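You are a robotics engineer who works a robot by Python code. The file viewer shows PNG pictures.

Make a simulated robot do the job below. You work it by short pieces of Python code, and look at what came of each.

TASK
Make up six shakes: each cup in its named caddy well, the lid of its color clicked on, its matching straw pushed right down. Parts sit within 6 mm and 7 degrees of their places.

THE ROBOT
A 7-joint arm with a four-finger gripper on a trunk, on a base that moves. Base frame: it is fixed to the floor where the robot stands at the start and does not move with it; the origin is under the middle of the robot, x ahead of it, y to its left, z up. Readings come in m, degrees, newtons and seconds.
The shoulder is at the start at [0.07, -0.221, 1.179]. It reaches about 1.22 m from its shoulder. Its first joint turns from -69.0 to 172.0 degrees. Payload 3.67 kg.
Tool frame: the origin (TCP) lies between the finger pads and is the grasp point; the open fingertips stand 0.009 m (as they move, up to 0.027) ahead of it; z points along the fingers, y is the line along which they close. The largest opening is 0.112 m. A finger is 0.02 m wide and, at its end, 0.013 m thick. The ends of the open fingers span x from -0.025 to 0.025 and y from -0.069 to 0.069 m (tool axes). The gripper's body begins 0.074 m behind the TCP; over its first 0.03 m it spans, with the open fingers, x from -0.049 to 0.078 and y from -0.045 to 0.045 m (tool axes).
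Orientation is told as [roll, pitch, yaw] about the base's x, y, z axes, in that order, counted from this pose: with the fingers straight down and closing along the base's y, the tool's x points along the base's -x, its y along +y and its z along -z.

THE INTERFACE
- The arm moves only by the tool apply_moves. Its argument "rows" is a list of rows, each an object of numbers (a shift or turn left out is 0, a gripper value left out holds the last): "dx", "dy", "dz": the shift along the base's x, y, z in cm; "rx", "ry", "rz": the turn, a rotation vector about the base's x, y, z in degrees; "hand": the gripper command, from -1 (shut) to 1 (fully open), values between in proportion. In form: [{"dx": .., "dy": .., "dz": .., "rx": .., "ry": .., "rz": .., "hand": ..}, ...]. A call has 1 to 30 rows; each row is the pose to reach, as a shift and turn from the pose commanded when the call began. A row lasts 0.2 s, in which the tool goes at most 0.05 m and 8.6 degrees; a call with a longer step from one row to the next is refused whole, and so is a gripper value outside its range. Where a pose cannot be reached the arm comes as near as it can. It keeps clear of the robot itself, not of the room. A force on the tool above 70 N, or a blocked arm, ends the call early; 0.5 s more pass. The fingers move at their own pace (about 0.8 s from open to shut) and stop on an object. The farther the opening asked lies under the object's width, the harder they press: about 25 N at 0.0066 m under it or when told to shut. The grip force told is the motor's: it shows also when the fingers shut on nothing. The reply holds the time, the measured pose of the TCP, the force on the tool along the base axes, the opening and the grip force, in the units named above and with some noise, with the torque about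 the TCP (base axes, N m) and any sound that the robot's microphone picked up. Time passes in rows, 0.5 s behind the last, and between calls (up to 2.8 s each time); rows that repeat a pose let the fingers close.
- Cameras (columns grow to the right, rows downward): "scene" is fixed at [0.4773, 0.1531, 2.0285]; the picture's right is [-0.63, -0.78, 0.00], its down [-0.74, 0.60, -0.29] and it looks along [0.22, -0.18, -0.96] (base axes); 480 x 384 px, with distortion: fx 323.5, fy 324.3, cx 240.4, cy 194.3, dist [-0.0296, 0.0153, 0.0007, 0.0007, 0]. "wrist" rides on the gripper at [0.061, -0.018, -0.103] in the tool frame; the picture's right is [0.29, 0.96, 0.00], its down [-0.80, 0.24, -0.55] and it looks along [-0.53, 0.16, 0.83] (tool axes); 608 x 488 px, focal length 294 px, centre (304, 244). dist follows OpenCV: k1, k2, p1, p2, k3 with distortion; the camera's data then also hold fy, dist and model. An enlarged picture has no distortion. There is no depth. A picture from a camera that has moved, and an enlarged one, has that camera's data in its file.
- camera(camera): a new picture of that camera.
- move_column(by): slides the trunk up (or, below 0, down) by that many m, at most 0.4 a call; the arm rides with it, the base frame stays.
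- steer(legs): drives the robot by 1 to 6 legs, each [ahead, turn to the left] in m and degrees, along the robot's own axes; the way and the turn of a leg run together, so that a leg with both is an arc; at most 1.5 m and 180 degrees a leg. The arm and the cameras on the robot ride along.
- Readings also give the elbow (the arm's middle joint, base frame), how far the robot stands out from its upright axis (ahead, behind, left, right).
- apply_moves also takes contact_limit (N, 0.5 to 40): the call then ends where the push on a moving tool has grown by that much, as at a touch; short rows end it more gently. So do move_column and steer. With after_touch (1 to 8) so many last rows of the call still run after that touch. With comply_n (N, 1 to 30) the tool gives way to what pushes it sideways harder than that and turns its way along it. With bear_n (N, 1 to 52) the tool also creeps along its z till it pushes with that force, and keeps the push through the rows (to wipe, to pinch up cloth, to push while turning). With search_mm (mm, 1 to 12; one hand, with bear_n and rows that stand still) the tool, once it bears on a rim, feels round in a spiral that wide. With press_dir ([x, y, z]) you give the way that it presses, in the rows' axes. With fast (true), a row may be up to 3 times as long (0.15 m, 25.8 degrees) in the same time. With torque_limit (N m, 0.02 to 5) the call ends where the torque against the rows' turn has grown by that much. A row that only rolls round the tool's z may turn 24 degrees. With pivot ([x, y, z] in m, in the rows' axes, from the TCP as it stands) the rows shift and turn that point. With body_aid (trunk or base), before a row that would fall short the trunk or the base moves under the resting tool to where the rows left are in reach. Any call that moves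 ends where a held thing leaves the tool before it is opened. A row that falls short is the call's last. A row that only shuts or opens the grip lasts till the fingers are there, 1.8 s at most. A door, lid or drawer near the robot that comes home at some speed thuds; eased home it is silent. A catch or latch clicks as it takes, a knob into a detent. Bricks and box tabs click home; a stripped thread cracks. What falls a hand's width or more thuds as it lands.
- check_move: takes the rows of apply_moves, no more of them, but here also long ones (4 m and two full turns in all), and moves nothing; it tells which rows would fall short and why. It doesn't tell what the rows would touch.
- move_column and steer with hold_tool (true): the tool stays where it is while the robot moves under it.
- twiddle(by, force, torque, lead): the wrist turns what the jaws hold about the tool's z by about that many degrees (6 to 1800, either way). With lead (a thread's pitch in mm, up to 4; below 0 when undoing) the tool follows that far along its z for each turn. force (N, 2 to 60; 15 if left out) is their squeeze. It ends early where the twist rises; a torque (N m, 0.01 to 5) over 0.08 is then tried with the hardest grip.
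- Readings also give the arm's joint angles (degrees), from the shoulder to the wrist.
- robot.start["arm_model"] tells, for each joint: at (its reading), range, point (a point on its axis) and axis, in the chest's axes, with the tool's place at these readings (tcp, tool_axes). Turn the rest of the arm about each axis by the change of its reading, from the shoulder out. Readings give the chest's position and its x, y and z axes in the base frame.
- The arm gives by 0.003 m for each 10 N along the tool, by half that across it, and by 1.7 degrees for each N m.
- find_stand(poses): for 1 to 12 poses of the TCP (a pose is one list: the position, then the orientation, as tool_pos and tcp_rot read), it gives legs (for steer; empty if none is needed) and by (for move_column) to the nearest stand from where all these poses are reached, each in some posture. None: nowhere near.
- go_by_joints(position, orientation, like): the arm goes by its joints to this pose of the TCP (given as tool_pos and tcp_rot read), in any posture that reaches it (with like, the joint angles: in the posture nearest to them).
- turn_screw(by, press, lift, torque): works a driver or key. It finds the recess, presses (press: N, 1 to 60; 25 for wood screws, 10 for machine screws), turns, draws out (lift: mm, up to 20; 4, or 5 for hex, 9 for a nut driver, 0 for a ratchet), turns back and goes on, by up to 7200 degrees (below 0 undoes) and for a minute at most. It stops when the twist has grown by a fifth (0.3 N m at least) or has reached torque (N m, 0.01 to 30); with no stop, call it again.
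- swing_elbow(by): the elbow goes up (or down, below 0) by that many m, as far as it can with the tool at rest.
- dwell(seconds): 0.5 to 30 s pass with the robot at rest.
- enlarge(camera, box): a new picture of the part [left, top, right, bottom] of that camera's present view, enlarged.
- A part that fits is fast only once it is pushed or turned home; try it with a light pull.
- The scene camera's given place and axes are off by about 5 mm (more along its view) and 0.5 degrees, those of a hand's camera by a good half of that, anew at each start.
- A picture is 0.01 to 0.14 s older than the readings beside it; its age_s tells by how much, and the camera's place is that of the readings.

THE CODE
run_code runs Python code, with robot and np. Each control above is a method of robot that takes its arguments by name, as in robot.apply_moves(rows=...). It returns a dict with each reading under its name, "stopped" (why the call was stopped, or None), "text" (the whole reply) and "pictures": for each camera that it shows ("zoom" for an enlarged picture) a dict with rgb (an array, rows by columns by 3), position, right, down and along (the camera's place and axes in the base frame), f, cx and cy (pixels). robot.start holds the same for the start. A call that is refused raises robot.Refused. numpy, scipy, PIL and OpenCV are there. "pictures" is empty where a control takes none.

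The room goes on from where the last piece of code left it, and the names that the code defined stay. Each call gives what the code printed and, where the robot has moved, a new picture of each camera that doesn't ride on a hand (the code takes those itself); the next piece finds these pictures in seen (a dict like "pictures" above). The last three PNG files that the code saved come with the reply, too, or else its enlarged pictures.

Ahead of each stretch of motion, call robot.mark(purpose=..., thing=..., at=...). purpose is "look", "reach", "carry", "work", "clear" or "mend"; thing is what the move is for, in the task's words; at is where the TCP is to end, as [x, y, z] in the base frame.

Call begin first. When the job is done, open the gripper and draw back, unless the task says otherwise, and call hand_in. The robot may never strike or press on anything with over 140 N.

Request:
begin()

```text
The code runs in /workdir/runs/start0.
t: 0.0
tool_pos: [0.3906, -0.67, 1.0757]
tcp_rot: [0.1, 0.0, 0.0]
wrist_force: [-0.3, -0.1, -1.3]
torque: [-0.01, -0.04, -0.03]
width: 0.1121
grasp_force: 0.0
joint angles: [153.3, 8.2, -60.2, 120.2, 28.7, -42.9, -80.6]
elbow: [0.3172, -0.3258, 1.6293]
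trunk travel left (down, up): [-0.627, 0.213]
robot x, y, heading: [-0.0034, -0.0059, -0.3]
stands out: [0.443, 0.28, 0.3, 0.748]
chest position: [0.0, -0.0013, 1.179]
chest axes: [[1.0, 0.0, -0.0001], [0.0, 1.0, 0.0005], [0.0001, -0.0005, 1.0]]
at 0 s; pictures: scene
```

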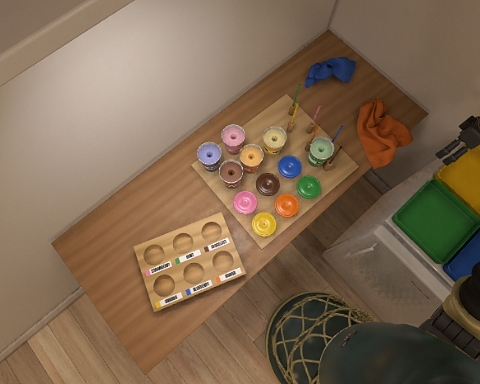

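```python
import json
def short(d):
    return {k:(v if k not in('pictures',) else list(v.keys())) for k,v in d.items()}
print(short(robot.start))
from PIL import Image
z1=robot.enlarge(camera='scene',box=[125,205,255,315])
z2=robot.enlarge(camera='scene',box=[185,110,305,245])
z3=robot.enlarge(camera='scene',box=[265,70,365,190])
for z in (z1,z2,z3):
    p=z['pictures']['zoom']; print({k:(v if k!='rgb' else v.shape) for k,v in p.items()})
```

```text
{'stopped': None, 'text': 't: 0.0\ntool_pos: [0.3906, -0.67, 1.0757]\ntcp_rot: [0.1, 0.0, 0.0]\nwrist_force: [-0.3, -0.1, -1.3]\ntorque: [-0.01, -0.04, -0.03]\nwidth: 0.1121\ngrasp_force: 0.0\njoint angles: [153.3, 8.2, -60.2, 120.2, 28.7, -42.9, -80.6]\nelbow: [0.3172, -0.3258, 1.6293]\ntrunk travel left (down, up): [-0.627, 0.213]\nrobot x, y, heading: [-0.0034, -0.0059, -0.3]\nstands out: [0.443, 0.28, 0.3, 0.748]\nchest position: [0.0, -0.0013, 1.179]\nchest axes: [[1.0, 0.0, -0.0001], [0.0, 1.0, 0.0005], [0.0001, -0.0005, 1.0]]', 't': 0.0, 'tool_pos': [0.3906, -0.67, 1.0757], 'tcp_rot': [0.1, 0.0, 0.0], 'wrist_force': [-0.3, -0.1, -1.3], 'torque': [-0.01, -0.04, -0.03], 'width': 0.1121, 'grasp_force': 0.0, 'joint angles': [153.3, 8.2, -60.2, 120.2, 28.7, -42.9, -80.6], 'elbow': [0.3172, -0.3258, 1.6293], 'trunk travel left (down, up)': [-0.627, 0.213], 'robot x, y, heading': [-0.0034, -0.0059, -0.3], 'stands out': [0.443, 0.28, 0.3, 0.748], 'chest position': [0.0, -0.0013, 1.179], 'chest axes': [[1.0, 0.0, -0.0001], [0.0, 1.0, 0.0005], [0.0001, -0.0005, 1.0]], 'pictures': ['scene', 'wrist'], 'arm_model': {'at': [153.31, 8.17, -60.24, 120.22, 28.72, -42.86, -80.55], 'range': [[-66.0, 170.0], [-23.0, 147.0], [-147.0, 147.0], [2.0, 144.0], [-164.0, 164.0], [-115.0, 115.0], [-172.0, 172.0]], 'point': [[0.0699, -0.1356, 0.0002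], [0.0699, -0.2209, 0.0002], [0.1392, -0.243, 0.1382], [0.3152, -0.326, 0.448], [0.3535, -0.4494, 0.3573], [0.39, -0.6685, 0.1181], [0.39, -0.6685, 0.0631]], 'axis': [[0.0, -1.0, 0.0005], [0.8935, -0.0002, -0.449], [0.4445, -0.1416, 0.8845], [0.8073, 0.4912, -0.327], [0.1117, -0.6713, -0.7327], [-0.9864, -0.1641, 0.0], [0.0001, -0.0005, -1.0]], 'slides': [False, False, False, False, False, False, False], 'tcp': [0.39, -0.6686, -0.1034], 'tool_axes': [[-1.0, 0.0, -0.0001], [0.0, 1.0, -0.0005], [0.0001, -0.0005, -1.0]]}}
{'position': array([0.4773, 0.1531, 2.0285]), 'right': array([-0.6309, -0.7758,  0.    ]), 'down': array([-0.743 ,  0.6043, -0.2877]), 'along': array([ 0.2232, -0.1815, -0.9577]), 'f': 1123.9, 'cx': 416.4, 'cy': -37.1, 'age_s': 0.089, 'rgb': (384, 480, 3)}
{'position': array([0.4773, 0.1531, 2.0285]), 'right': array([-0.6309, -0.7758,  0.    ]), 'down': array([-0.743 ,  0.6043, -0.2877]), 'along': array([ 0.2232, -0.1815, -0.9577]), 'f': 919.8, 'cx': 226.9, 'cy': 239.8, 'age_s': 0.089, 'rgb': (384, 480, 3)}
{'position': array([0.4773, 0.1531, 2.0285]), 'right': array([-0.6309, -0.7758,  0.    ]), 'down': array([-0.743 ,  0.6043, -0.2877]), 'along': array([ 0.2232, -0.1815, -0.9577]), 'f': 1029.4, 'cx': 1.2, 'cy': 397.6, 'age_s': 0.089, 'rgb': (384, 480, 3)}
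at 0 s; pictures: 002_zoom.png, 003_zoom.png, 004_zoom.png
```

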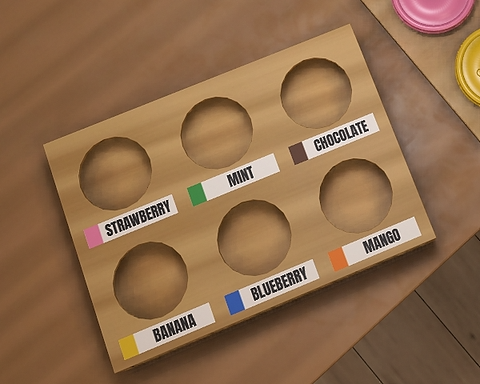

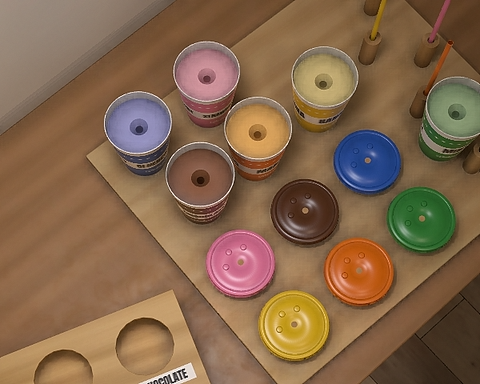

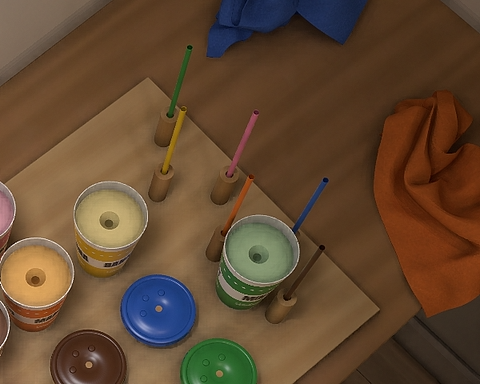

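```python
import cv2, os
print(os.getcwd(), os.listdir('.'))
print({k:(v if k!='rgb' else v.shape) for k,v in robot.start['pictures']['scene'].items()})
w0=robot.camera(camera='wrist')['pictures']['wrist']
print({k:(v if k!='rgb' else v.shape) for k,v in w0.items()})
Image.fromarray(w0['rgb']).save('w0.png')
za=robot.enlarge(camera='scene',box=[190,120,270,195])['pictures']['zoom']
zb=robot.enlarge(camera='scene',box=[225,170,305,245])['pictures']['zoom']
Image.fromarray(za['rgb']).resize((960,768),Image.LANCZOS).save('za.png')
Image.fromarray(zb['rgb']).resize((960,768),Image.LANCZOS).save('zb.png')
```

```text
/workdir/runs/start0 ['now.json', '.link', '.new', '.mark', '.shown', 'printed.txt', 'pics']
{'position': array([0.4773, 0.1531, 2.0285]), 'right': array([-0.6309, -0.7758,  0.    ]), 'down': array([-0.743 ,  0.6043, -0.2877]), 'along': array([ 0.2232, -0.1815, -0.9577]), 'f': 323.5, 'cx': 240.4, 'cy': 194.3, 'fy': 324.3, 'dist': array([-0.0296,  0.0153,  0.0007,  0.0007,  0.    ]), 'model': 'radial', 'age_s': 0.089, 'rgb': (384, 480, 3)}
{'position': array([ 0.3288, -0.687 ,  1.1769]), 'right': array([-0.2883,  0.9575,  0.0014]), 'down': array([0.798 , 0.2395, 0.553 ]), 'along': array([ 0.5292,  0.1606, -0.8332]), 'f': 294.3, 'cx': 304.0, 'cy': 244.0, 'age_s': 0.033, 'rgb': (488, 608, 3)}
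at 0 s; pictures: w0.png, za.png, zb.png
```

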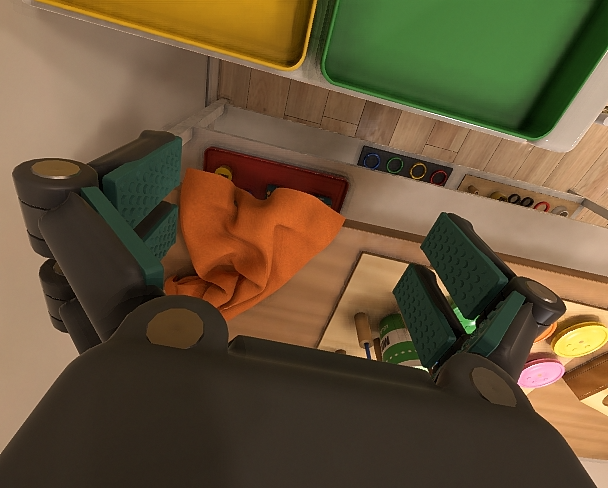

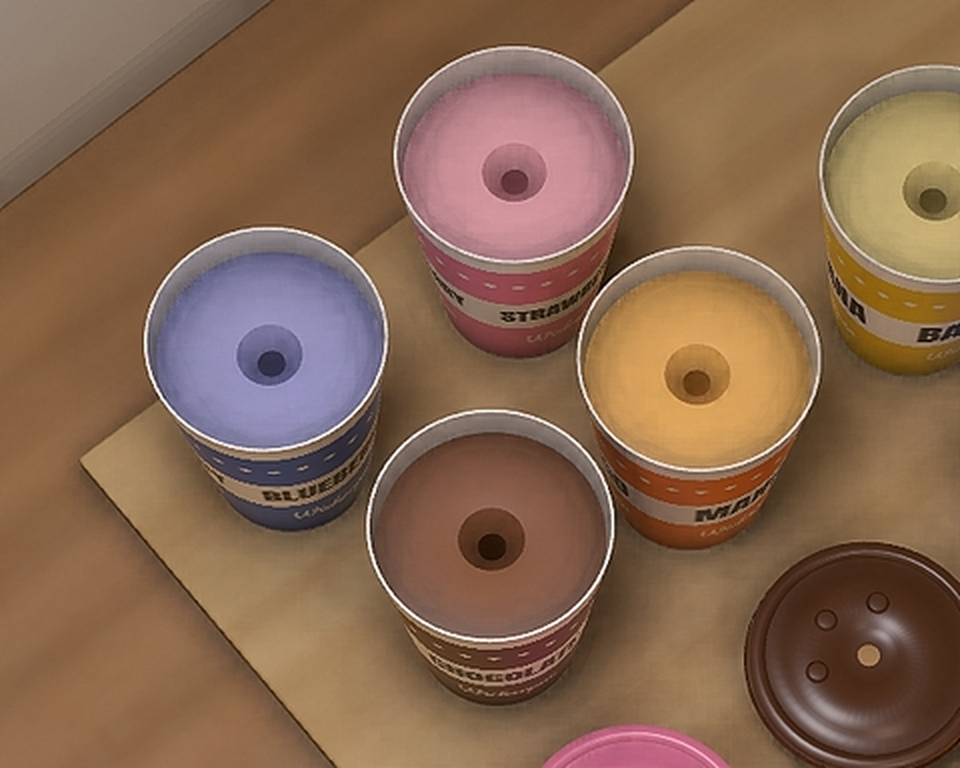

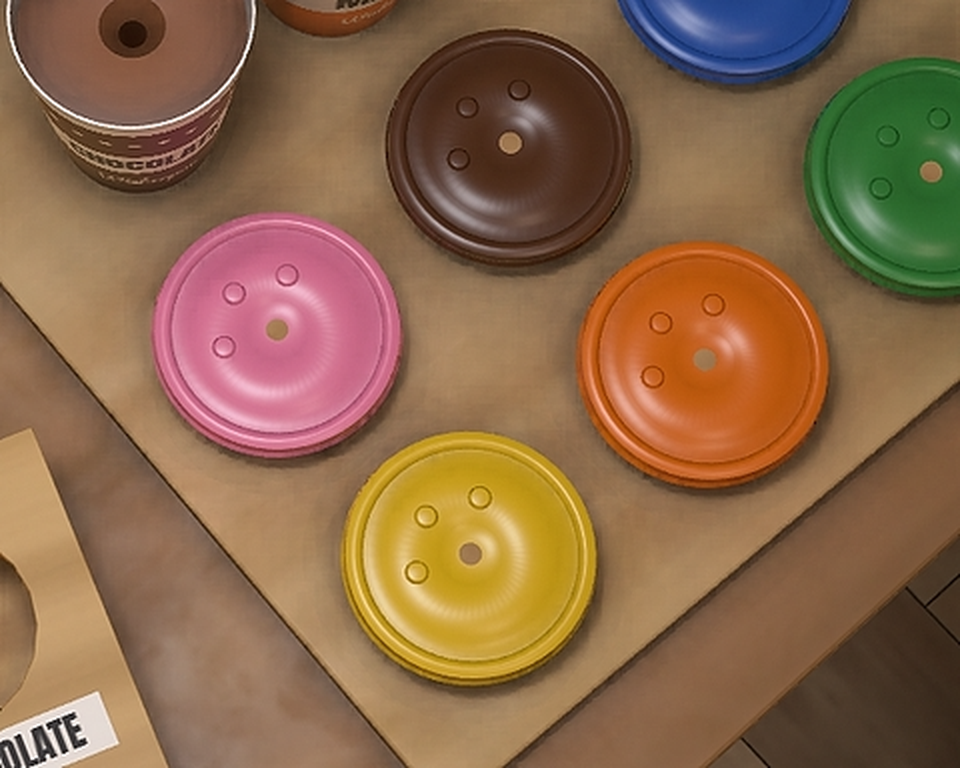

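```python
from scipy.spatial.transform import Rotation as Rot
from scipy.optimize import least_squares
np.set_printoptions(precision=4,suppress=True,linewidth=160)
def Rcam(p): return np.array([p['right'],p['down'],p['along']],float)
def ray(p,uv):
    uv=np.atleast_2d(np.array(uv,float))
    if 'dist' in p and p.get('dist') is not None:
        K=np.array([[p['f'],0,p['cx']],[0,p.get('fy',p['f']),p['cy']],[0,0,1]])
        n=cv2.undistortPoints(uv.reshape(-1,1,2),K,np.array(p['dist'])).reshape(-1,2)
    else:
        n=(uv-[p['cx'],p['cy']])/p['f']
    d=np.c_[n,np.ones(len(n))]@Rcam(p)
    return d/np.linalg.norm(d,axis=1,keepdims=True)
def onz(p,uv,z):
    d=ray(p,uv); o=np.array(p['position'])
    r=o+d*((z-o[2])/d[:,2])[:,None]
    return r[0] if np.ndim(uv)==1 else r
def proj(p,X):
    X=np.atleast_2d(X); c=(X-np.array(p['position']))@Rcam(p).T
    n=c[:,:2]/c[:,2:3]
    if 'dist' in p and p.get('dist') is not None:
        k1,k2,p1,p2,k3=p['dist']; x,y=n.T; r2=x*x+y*y; k=1+k1*r2+k2*r2*r2+k3*r2**3
        n=np.c_[x*k+2*p1*x*y+p2*(r2+2*x*x), y*k+p1*(r2+2*y*y)+2*p2*x*y]
    return n*[p['f'],p.get('fy',p['f'])]+[p['cx'],p['cy']]
def tri(obs):
    A=np.zeros((3,3));b=np.zeros(3)
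    for p,uv in obs:
        d=ray(p,uv)[0]; M=np.eye(3)-np.outer(d,d); A+=M; b+=M@np.array(p['position'])
    X=np.linalg.solve(A,b)
    res=[np.linalg.norm(np.cross(X-np.array(p['position']),ray(p,uv)[0])) for p,uv in obs]
    return X,np.array(res)
def zoom(cam,box): return robot.enlarge(camera=cam,box=list(box))['pictures']['zoom']
def save(p,name,s=1):
    im=Image.fromarray(p['rgb'] if isinstance(p,dict) else p)
    if s!=1: im=im.resize((int(im.width*s),int(im.height*s)),Image.LANCZOS)
    im.save(name)
s0=robot.start['pictures']['scene']
wa=zoom('wrist',[300,235,460,365]); wb=zoom('wrist',[488,305,608,405])
sc=zoom('scene',[295,110,375,180])
for p in (wa,wb,sc): print({k:(v if k!='rgb' else v.shape) for k,v in p.items()})
save(wa,'wa.png',1.5);save(wb,'wb.png',1.5);save(sc,'sc.png',2)
print(tri([(s0,(358,166)),(w0,(362,252))]))
print(tri([(s0,(264,224)),(w0,(580,340))]))
```

```text
{'position': array([ 0.3288, -0.687 ,  1.1769]), 'right': array([-0.2883,  0.9575,  0.0014]), 'down': array([0.798 , 0.2395, 0.553 ]), 'along': array([ 0.5292,  0.1606, -0.8332]), 'f': 1104.6, 'cx': 18.7, 'cy': 33.8, 'age_s': 0.033, 'rgb': (488, 608, 3)}
{'position': array([ 0.3288, -0.687 ,  1.1769]), 'right': array([-0.2883,  0.9575,  0.0014]), 'down': array([0.798 , 0.2395, 0.553 ]), 'along': array([ 0.5292,  0.1606, -0.8332]), 'f': 1436.0, 'cx': -875.5, 'cy': -297.7, 'age_s': 0.033, 'rgb': (488, 608, 3)}
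{'position': array([0.4773, 0.1531, 2.0285]), 'right': array([-0.6309, -0.7758,  0.    ]), 'down': array([-0.743 ,  0.6043, -0.2877]), 'along': array([ 0.2232, -0.1815, -0.9577]), 'f': 1764.2, 'cx': -278.3, 'cy': 461.8, 'age_s': 0.089, 'rgb': (384, 480, 3)}
(array([ 0.5535, -0.5254,  0.8053]), array([0.0002, 0.0002]))
(array([ 0.6106, -0.0706,  0.8236]), array([0.0003, 0.0003]))
at 0 s; pictures: wa.png, wb.png, sc.png
```

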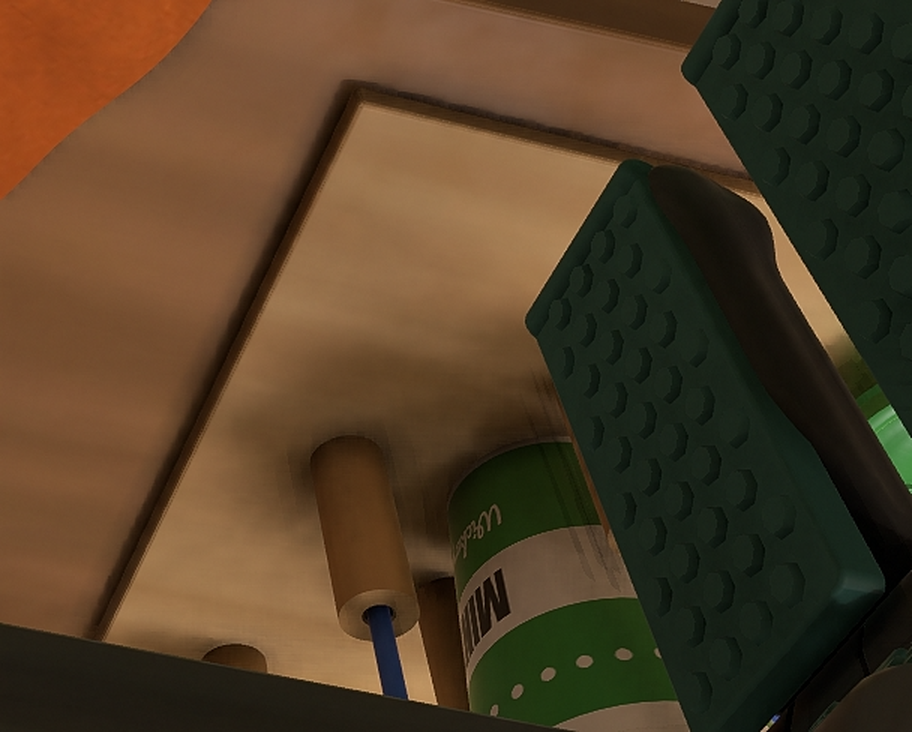

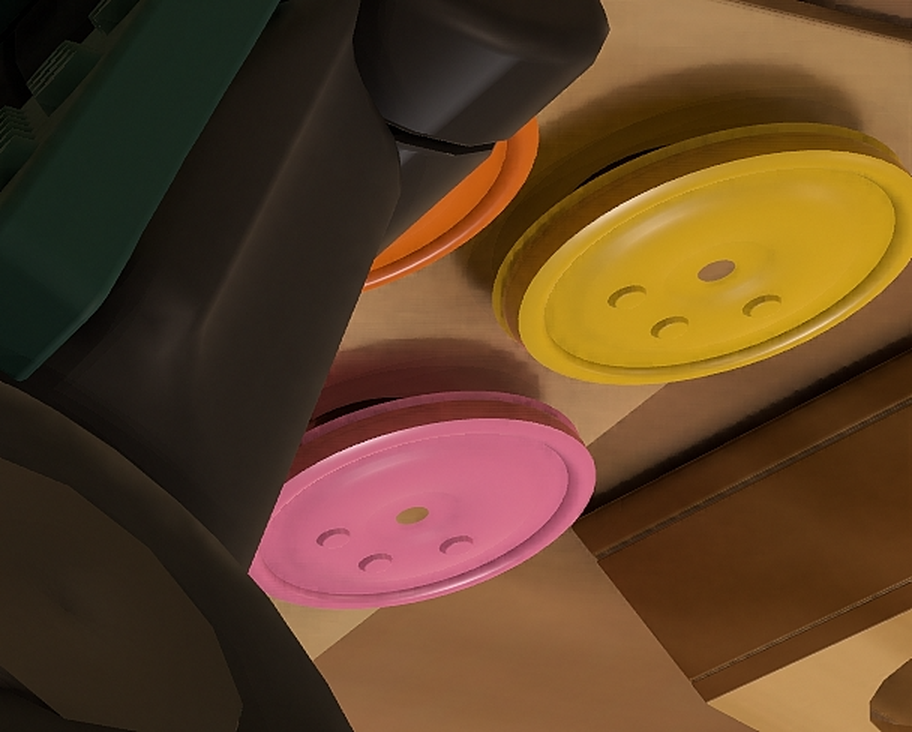

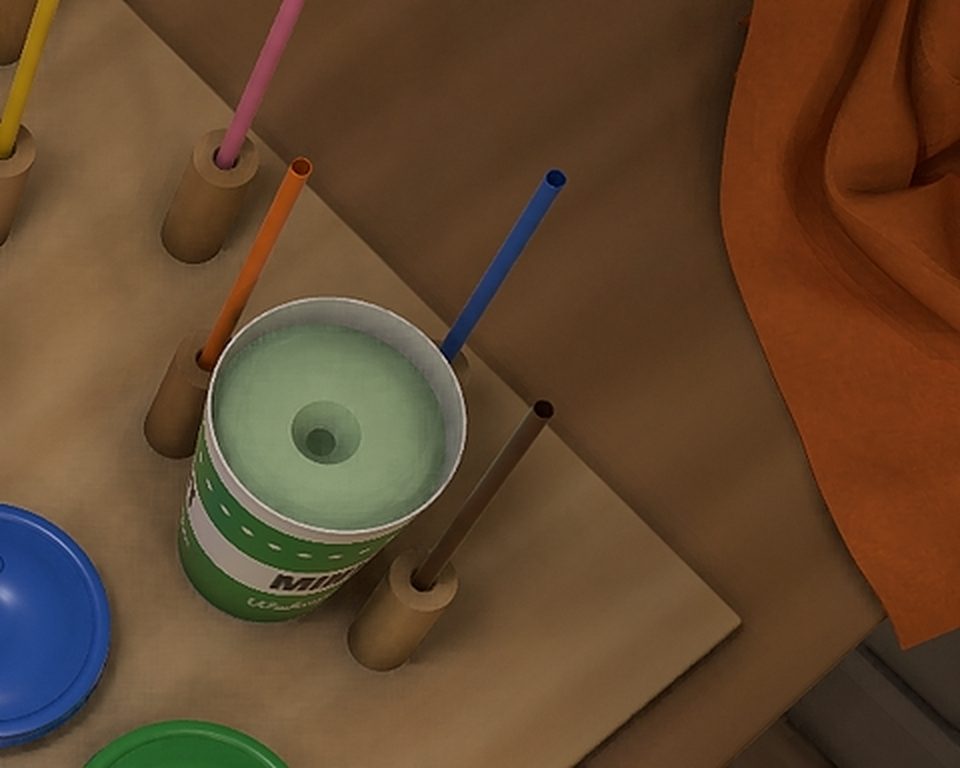

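```python
cups_px={'blue':(209,154),'pink':(233,137),'brown':(231,172),'orange':(252,156),'yellow':(274,138),'green':(321,149)}
lids_px={'pink':(245,202),'yellow':(264,224),'brown':(268,184),'orange':(287,205),'blue':(290,167),'green':(309,187)}
wells_px={'pink':(153.5,255),'green':(182.7,243),'brown':(211.5,231),'yellow':(163.5,286),'blue':(193.5,273),'orange':(222.7,261)}
def zc(cam,c,w=80,h=64): return zoom(cam,[c[0]-w/2,c[1]-h/2,c[0]+w/2,c[1]+h/2])
SZ={}
for k,c in cups_px.items(): SZ['cup',k]=zc('scene',(c[0],c[1]+4))
for k,c in lids_px.items(): SZ['lid',k]=zc('scene',c)
for k,c in wells_px.items(): SZ['well',k]=zc('scene',c)
SZ['straw',0]=zc('scene',(305,108)); SZ['straw',1]=zc('scene',(328,148))
print({k:(v if k!='rgb' else v.shape) for k,v in SZ['cup','blue'].items()})
def mosaic(ims,nc=3):
    h,w=ims[0].shape[:2]; nr=(len(ims)+nc-1)//nc
    M=np.zeros((nr*h,nc*w,3),np.uint8)
    for i,im in enumerate(ims): M[(i//nc)*h:(i//nc+1)*h,(i%nc)*w:(i%nc+1)*w]=im
    return M
save(mosaic([SZ['cup',k]['rgb'] for k in cups_px]),'m1.png')
save(mosaic([SZ['well',k]['rgb'] for k in wells_px]),'m2.png')
save(mosaic([SZ['straw',k]['rgb'] for k in (0,1)],2),'m3.png',2)
for k,c in cups_px.items(): print('cup',k,onz(s0,c,0.92))
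for k,c in lids_px.items(): print('lid',k,onz(s0,c,0.824))
for k,c in wells_px.items(): print('well',k,onz(s0,c,0.84))
```

```text
{'position': array([0.4773, 0.1531, 2.0285]), 'right': array([-0.6309, -0.7758,  0.    ]), 'down': array([-0.743 ,  0.6043, -0.2877]), 'along': array([ 0.2232, -0.1815, -0.9577]), 'f': 1935.3, 'cx': 428.5, 'cy': 409.2, 'age_s': 0.089, 'rgb': (384, 480, 3)}
cup blue [ 0.9305 -0.0649  0.92  ]
cup pink [ 0.9285 -0.1777  0.92  ]
cup brown [ 0.8232 -0.0839  0.92  ]
cup orange [ 0.8234 -0.1838  0.92  ]
cup yellow [ 0.8275 -0.2954  0.92  ]
cup green [ 0.6824 -0.4025  0.92  ]
lid pink [ 0.7228 -0.0694  0.824 ]
lid yellow [ 0.6109 -0.0706  0.824 ]
lid brown [ 0.7223 -0.1858  0.824 ]
lid orange [ 0.6115 -0.1873  0.824 ]
lid blue [ 0.7212 -0.3004  0.824 ]
lid green [ 0.6116 -0.3025  0.824 ]
well pink [0.7755 0.3188 0.84  ]
well green [0.7435 0.2101 0.84  ]
well brown [0.7119 0.1006 0.84  ]
well yellow [0.6637 0.3534 0.84  ]
well blue [0.6326 0.2435 0.84  ]
well orange [0.5998 0.1361 0.84  ]
at 0 s; pictures: m1.png, m2.png, m3.png
```

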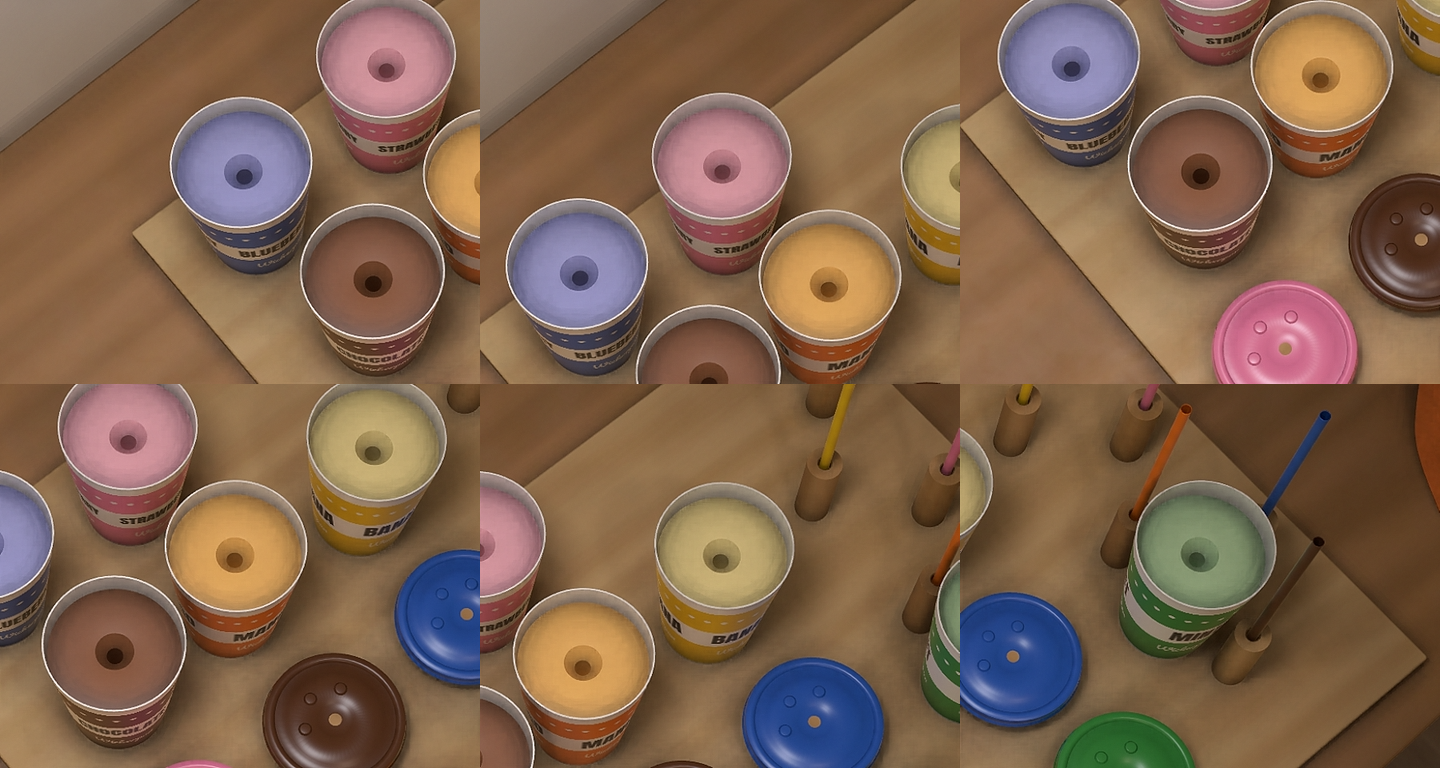

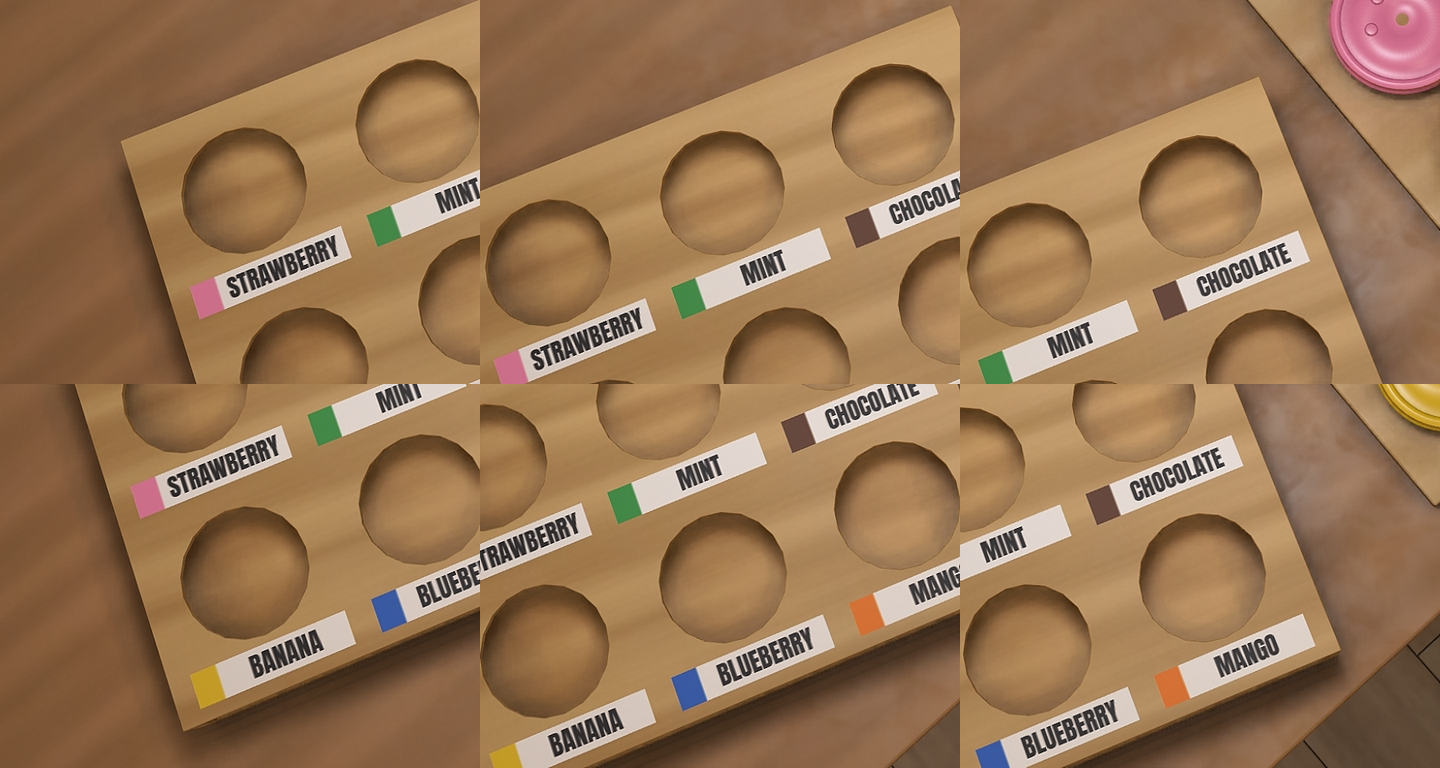

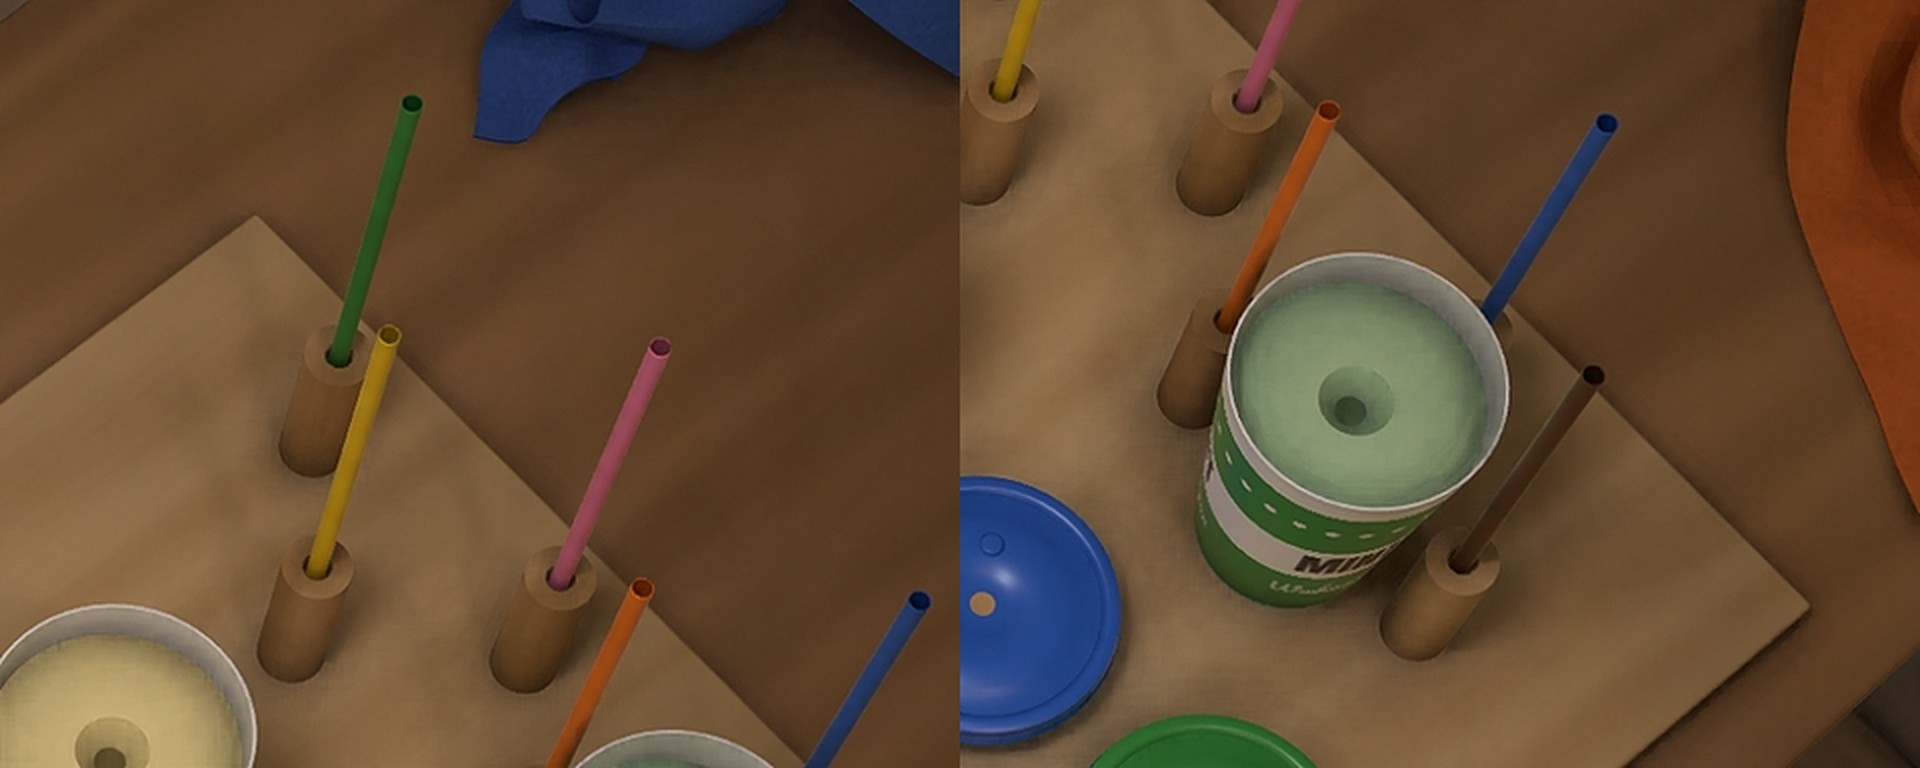

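```python
from scipy.ndimage import map_coordinates, gaussian_filter
def circ(c,R,n=90,a0=0,a1=360):
    a=np.radians(np.linspace(a0,a1,n,endpoint=False))
    return np.array(c)+R*np.c_[np.cos(a),np.sin(a),0*a]
def samp(img,uv):
    if img.ndim==2: return map_coordinates(img,[uv[...,1],uv[...,0]],order=1,mode='nearest')
    return np.stack([map_coordinates(img[...,i],[uv[...,1],uv[...,0]],order=1,mode='nearest') for i in range(3)],-1)
PO=0.5 # pixel centre offset: picture coordinate = index+0.5
def edge_pts(p,c,R,mode='ridge',win=8,n=120,a0=0,a1=360,sig=0.8):
    img=gaussian_filter(p['rgb'].astype(float),(sig,sig,0))
    P=proj(p,circ(c,R,n,a0,a1)); Q=proj(p,circ(c,R*1.02,n,a0,a1)); 
    T=proj(p,circ(c,R,n,a0+0.5,a1+0.5))-P; N=np.c_[T[:,1],-T[:,0]]; N/=np.linalg.norm(N,axis=1,keepdims=True)
    N*=np.sign(((Q-P)*N).sum(1))[:,None]
    s=np.arange(-win,win+.01,0.25)
    uv=P[:,None]+s[None,:,None]*N[:,None]
    V=samp(img,uv-PO)
    if mode=='ridge':
        g=V.min(-1); k=8
        sc=np.zeros_like(g); sc[:,k:-k]=2*g[:,k:-k]-g[:,:-2*k]-g[:,2*k:]
    else:
        k=3; sc=np.zeros(V.shape[:2]); D=V[:,2*k:]-V[:,:-2*k]
        sc[:,k:-k]=np.linalg.norm(D,axis=-1) if mode=='edge' else (D@np.array(mode,float))
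    i=sc.argmax(1); pts=uv[np.arange(n),i]; w=sc[np.arange(n),i]
    H,W=img.shape[:2]
    ok=(pts[:,0]>3)&(pts[:,0]<W-3)&(pts[:,1]>3)&(pts[:,1]<H-3)
    return pts[ok],w[ok]
def fit_on_z(p,pts,z,c0,R0,fixR=False,fs=0.0003):
    X=onz(p,pts,z)
    f=lambda v: np.hypot(X[:,0]-v[0],X[:,1]-v[1])-(R0 if fixR else v[2])
    r=least_squares(f,[c0[0],c0[1],R0],loss='cauchy',f_scale=fs)
    e=f(r.x); return np.array([r.x[0],r.x[1],z]),(R0 if fixR else r.x[2]),np.abs(e)
def fitc(p,c,R,mode='ridge',wins=(14,7,4),fixR=False,**kw):
    for w in wins:
        pts,_=edge_pts(p,c,R,mode,w,**kw); c,R,e=fit_on_z(p,pts,c[2],c,R,fixR,fs=0.001 if w>8 else 0.0003)
    return c,R,pts,e
def draw(p,curves,s=1,pts=None):
    im=np.ascontiguousarray(cv2.resize(p['rgb'],None,fx=s,fy=s,interpolation=cv2.INTER_CUBIC))
    for C in curves:
        for q in proj(p,C)*s-0.5:
            if np.all(np.abs(q)<1e4): cv2.circle(im,(int(round(q[0])),int(round(q[1]))),1,(0,255,255),-1)
    if pts is not None:
        for q in np.array(pts)*s-0.5: cv2.circle(im,(int(round(q[0])),int(round(q[1]))),1,(255,0,0),-1)
    return im
CUP={};ims=[]
for k,c in cups_px.items():
    p=SZ['cup',k]; c,R,pts,e=fitc(p,onz(s0,(c[0]+.3,c[1]+.3),0.92),0.044)
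    CUP[k]=c; print(k,c,round(R,4),np.median(e).round(5))
    ims.append(draw(p,[circ(c,R,40),circ([c[0],c[1],0.805],0.031,40)]))
save(mosaic(ims),'m1.png')
WELL={};ims=[]
for k,c in wells_px.items():
    p=SZ['well',k]; c,R,pts,e=fitc(p,onz(s0,(c[0]+.3,c[1]+.3),0.84),0.039,'edge')
    WELL[k]=c; print(k,c,round(R,4),np.median(e).round(5))
    ims.append(draw(p,[circ(c,R,40)]))
save(mosaic(ims),'m2.png')
LID={};ims=[]
for k,c in lids_px.items():
    p=SZ['lid',k]; c,R,pts,e=fitc(p,onz(s0,(c[0]+.3,c[1]+.3),0.82),0.047,'edge')
    LID[k]=c; print(k,c,round(R,4),np.median(e).round(5))
    ims.append(draw(p,[circ(c,R,40)]))
save(mosaic(ims),'m3.png')
```

```text
blue [ 0.9337 -0.0679  0.92  ] 0.0437 0.00015
pink [ 0.9348 -0.1841  0.92  ] 0.0437 4e-05
brown [ 0.8259 -0.0859  0.92  ] 0.0437 0.00014
orange [ 0.8285 -0.1848  0.92  ] 0.0437 1e-05
yellow [ 0.8296 -0.301   0.92  ] 0.0436 1e-05
green [ 0.6838 -0.4095  0.92  ] 0.0437 2e-05
pink [0.7747 0.317  0.84  ] 0.0381 0.00013
green [0.7421 0.2097 0.84  ] 0.0381 0.00011
brown [0.7094 0.1024 0.84  ] 0.0381 0.00014
yellow [0.6634 0.3506 0.84  ] 0.038 0.00013
blue [0.6308 0.2433 0.84  ] 0.0381 0.00013
orange [0.5981 0.1359 0.84  ] 0.0382 0.00012
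pink [ 0.7225 -0.0705  0.82  ] 0.0463 3e-05
yellow [ 0.6109 -0.0715  0.82  ] 0.0463 7e-05
brown [ 0.7223 -0.1856  0.82  ] 0.0479 0.00027
orange [ 0.6119 -0.188   0.82  ] 0.0463 0.00013
blue [ 0.7246 -0.304   0.82  ] 0.0462 0.00014
green [ 0.6128 -0.305   0.82  ] 0.0462 0.00016
at 0 s; pictures: m1.png, m2.png, m3.png
```

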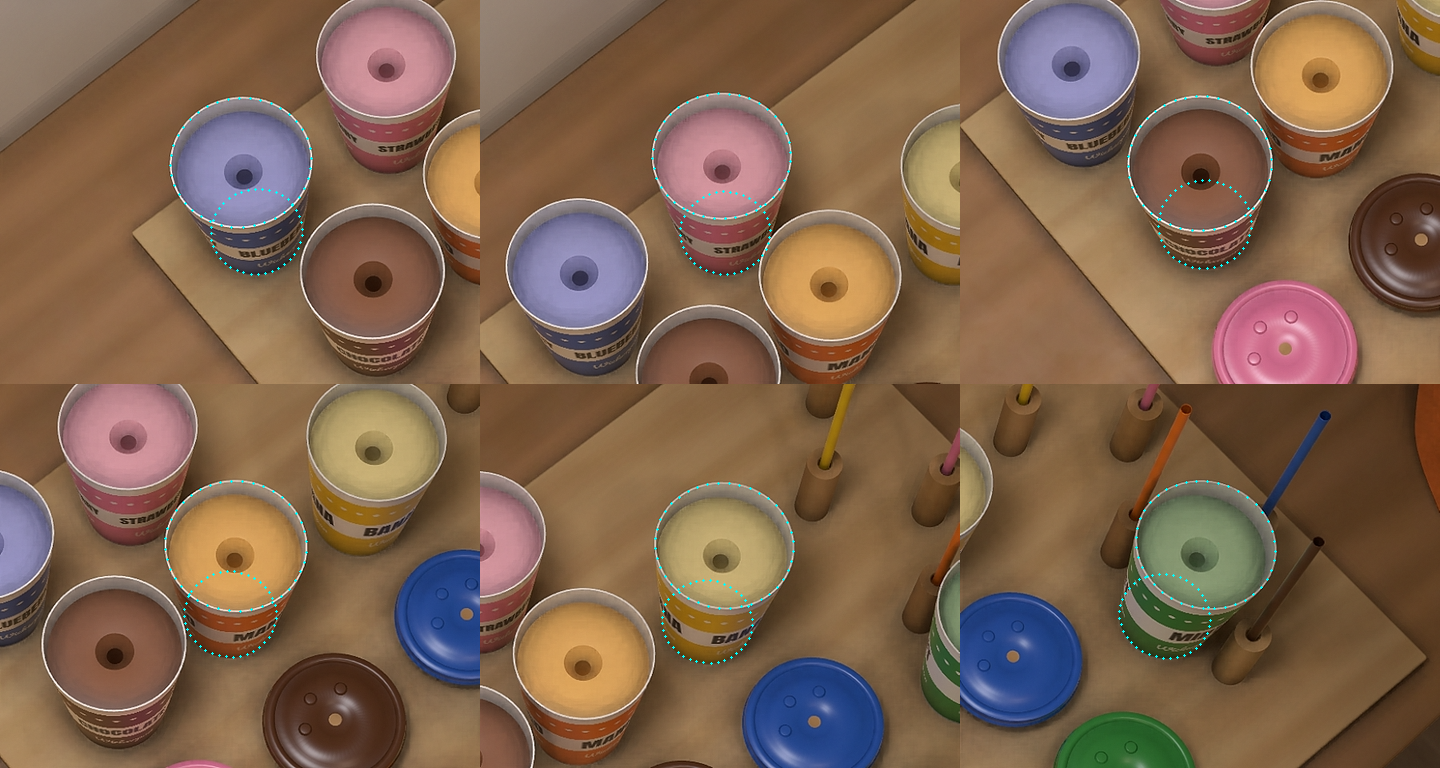

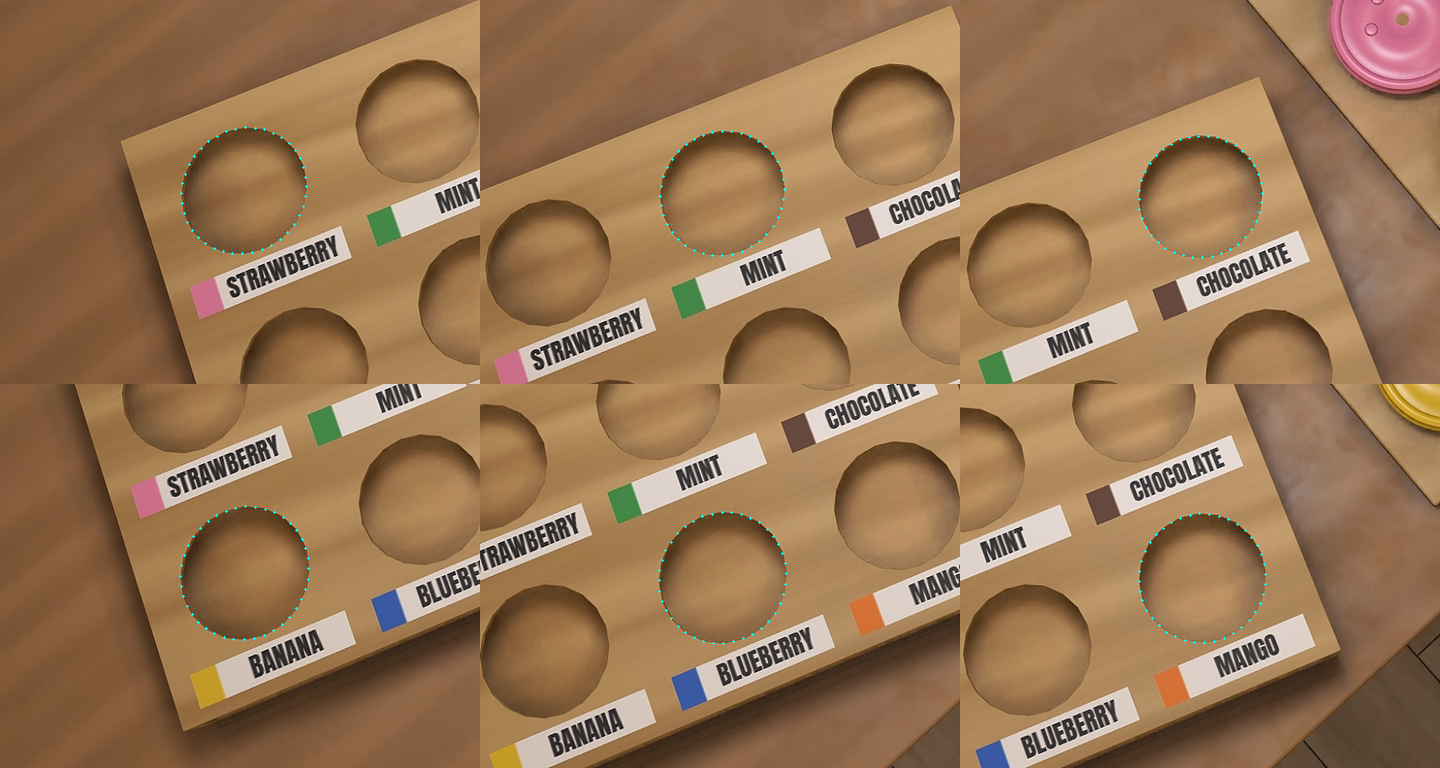

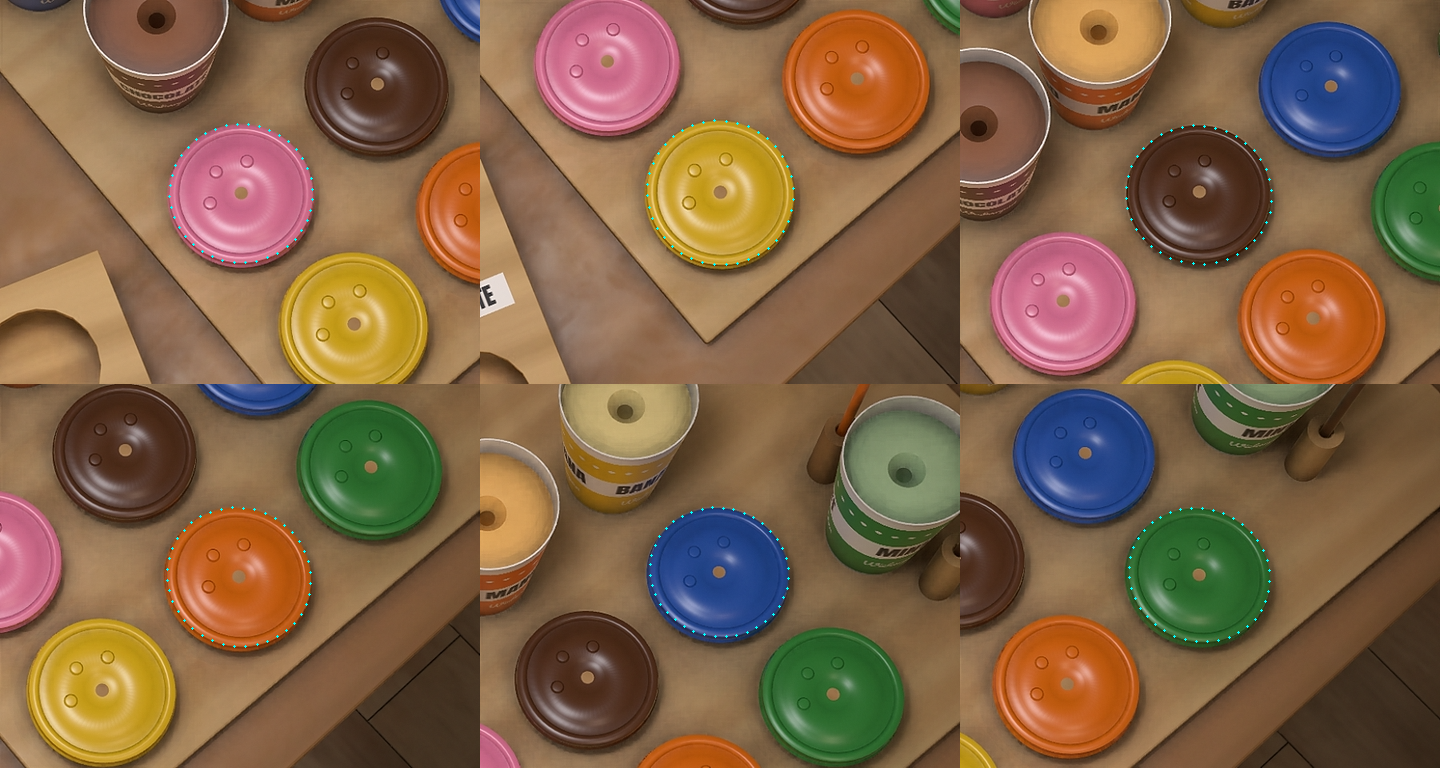

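```python
def vert_h(p,uv,xy):
    d=ray(p,uv)[0];o=np.array(p['position']); t=((np.array(xy[:2])-o[:2])@d[:2])/(d[:2]@d[:2]); X=o+t*d
    return X
S0,S1=SZ['straw',0],SZ['straw',1]
sd={'green':(S0,(313,443),(339,357),(412,103)),'yellow':(S0,(292,650),(318,570),(389,335)),'pink':(S0,(524,660),(561,579),(659,347)),
 'orange':(S1,(232,395),(266,322),(369,110)),'brown':(S1,(455,627),(504,562),(633,376))}
for k,(p,b,h,t) in sd.items():
    B=onz(p,np.array(b)/2,0.805); print(k,B,vert_h(p,np.array(h)/2,B),vert_h(p,np.array(t)/2,B))
STRAW={k:onz(p,np.array(t)/2,0.985) for k,(p,b,h,t) in sd.items()}
STRAW['blue']=onz(S1,(646/2,123/2),0.985)
print(STRAW)
print(tri([(S1,(646/2,123/2)),(wa,(377/1.5,612/1.5))]))
print('blue holder',onz(wa,(348/1.5,465/1.5),0.805))
# lid holes
print(tri([(zb,(470/2,553/2)),(wb,(716/1.5,271/1.5))]))
print(tri([(zb,(277/2,329/2)),(wb,(413/1.5,515/1.5))]))
print(tri([(sc,(739/2,622/2)),(wa,(359/1.5,97/1.5))]))
for name,uv in dict(t1=(52,243),t2=(147,371),t3=(428,113),t4=(329,31)).items(): print(name,onz(s0,uv,0.80))
for name,uv in dict(c1=(134,246),c2=(220,212),c3=(245,273),c4=(155,310)).items(): print(name,onz(s0,uv,0.84))
```

```text
green [ 0.9074 -0.477   0.805 ] [ 0.907  -0.4773  0.8613] [ 0.9069 -0.4774  1.0042]
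yellow [ 0.8504 -0.4163  0.805 ] [ 0.85   -0.4166  0.862 ] [ 0.8502 -0.4164  1.0051]
pink [ 0.7959 -0.4771  0.805 ] [ 0.7952 -0.4775  0.8632] [ 0.7956 -0.4773  1.0048]
orange [ 0.7397 -0.4171  0.805 ] [ 0.7398 -0.4171  0.8623] [ 0.739  -0.4174  1.0058]
brown [ 0.6284 -0.4177  0.805 ] [ 0.6275 -0.4179  0.8644] [ 0.6277 -0.4179  1.0057]
{'green': array([ 0.9149, -0.4892,  0.985 ]), 'yellow': array([ 0.8575, -0.4276,  0.985 ]), 'pink': array([ 0.8018, -0.4895,  0.985 ]), 'orange': array([ 0.7443, -0.429 ,  0.985 ]), 'brown': array([ 0.6308, -0.4294,  0.985 ]), 'blue': array([ 0.6883, -0.4909,  0.985 ])}
(array([ 0.6763, -0.5103,  0.9099]), array([0.0335, 0.0335]))
blue holder [ 0.6891 -0.47    0.805 ]
(array([ 0.6108, -0.0703,  0.8273]), array([0.0005, 0.0005]))
(array([ 0.7205, -0.0688,  0.8273]), array([0.0007, 0.0007]))
(array([ 0.5503, -0.525 ,  0.8084]), array([0.0012, 0.0012]))
t1 [1.0685 0.6025 0.8   ]
t2 [0.4761 0.5679 0.8   ]
t3 [ 0.5361 -0.9414  0.8   ]
t4 [ 1.1231 -0.9106  0.8   ]
c1 [0.8476 0.3561 0.84  ]
c2 [0.7489 0.0315 0.84  ]
c3 [0.5163 0.1003 0.84  ]
c4 [0.6166 0.4232 0.84  ]
at 0 s; pictures: none, as the robot has not moved
```

```python
STRAW={k:onz(p,np.array(t)/2,1.005) for k,(p,b,h,t) in sd.items()}
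STRAW['blue']=onz(S1,(646/2,123/2),1.005)
R0=np.diag([-1.,1,-1])
def Rtool(rpy): return Rot.from_euler('xyz',rpy,degrees=True).as_matrix()@R0
rs=[robot.camera(camera='wrist') for i in range(6)]
print(rs[0].keys()); 
for r in rs: print(r.get('t'),r.get('tool_pos'),r.get('tcp_rot'),r.get('wrist_force'),r['pictures']['wrist']['position'])
cmd={'p':np.array(robot.start['tool_pos']),'rpy':np.array([0.1,0,0]),'hand':1.0}
def mkrows(P,RPY,H=None):
    rows=[]; Rc=Rot.from_euler('xyz',cmd['rpy'],degrees=True)
    for i in range(len(P)):
        d=(np.array(P[i])-cmd['p'])*100; rv=(Rot.from_euler('xyz',RPY[i],degrees=True)*Rc.inv()).as_rotvec(degrees=True)
        r=dict(dx=float(d[0]),dy=float(d[1]),dz=float(d[2]),rx=float(rv[0]),ry=float(rv[1]),rz=float(rv[2]))
        if H is not None and H[i] is not None: r['hand']=float(H[i])
        rows.append(r)
    return rows
def chk(seq):
    r=robot.check_move(rows=mkrows([s[0] for s in seq],[[0,0,s[1]] for s in seq])); print(r['text'])
chk([([.934,-.068,1.08],48),([.934,-.068,.905],48),([.934,-.068,1.05],48),([.63,.243,1.05],28),([.63,.243,.9],28),([.775,.317,.9],28),([.775,.317,1.2],28),([.663,.35,1.2],28),([.663,.35,.9],28)])
chk([([.826,-.086,1.08],80),([.826,-.086,.905],80),([.935,-.184,.905],0),([.935,-.184,1.05],0),([.83,-.3,.905],80),([.907,-.477,.99],28),([.907,-.477,1.2],28),([.61,-.07,.82],28),([.61,-.3,.82],45)])
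chk([([.826,-.086,1.08],-80),([.826,-.086,.905],-80),([.83,-.3,.905],-80),([.907,-.477,.99],-62),([.907,-.477,1.2],-62),([.61,-.07,.82],-45),([.775,.317,.9],-62),([.775,.317,1.2],-62)])
```

```text
dict_keys(['stopped', 'text', 'taken', 'pictures'])
None None None None [ 0.3288 -0.687   1.1769]
None None None None [ 0.3288 -0.687   1.1769]
None None None None [ 0.3288 -0.687   1.1769]
None None None None [ 0.3288 -0.687   1.1769]
None None None None [ 0.3288 -0.687   1.1769]
None None None None [ 0.3288 -0.687   1.1769]
every row is in reach
every row is in reach
would fall short: row 7 (row 7: the arm would meet the robot's body; short by 0.355 m and 14.0 degrees; another posture of the arm reaches the last pose; with body_aid the robot looks for a place from which the rows are in reach)
at 0 s; pictures: scene
```

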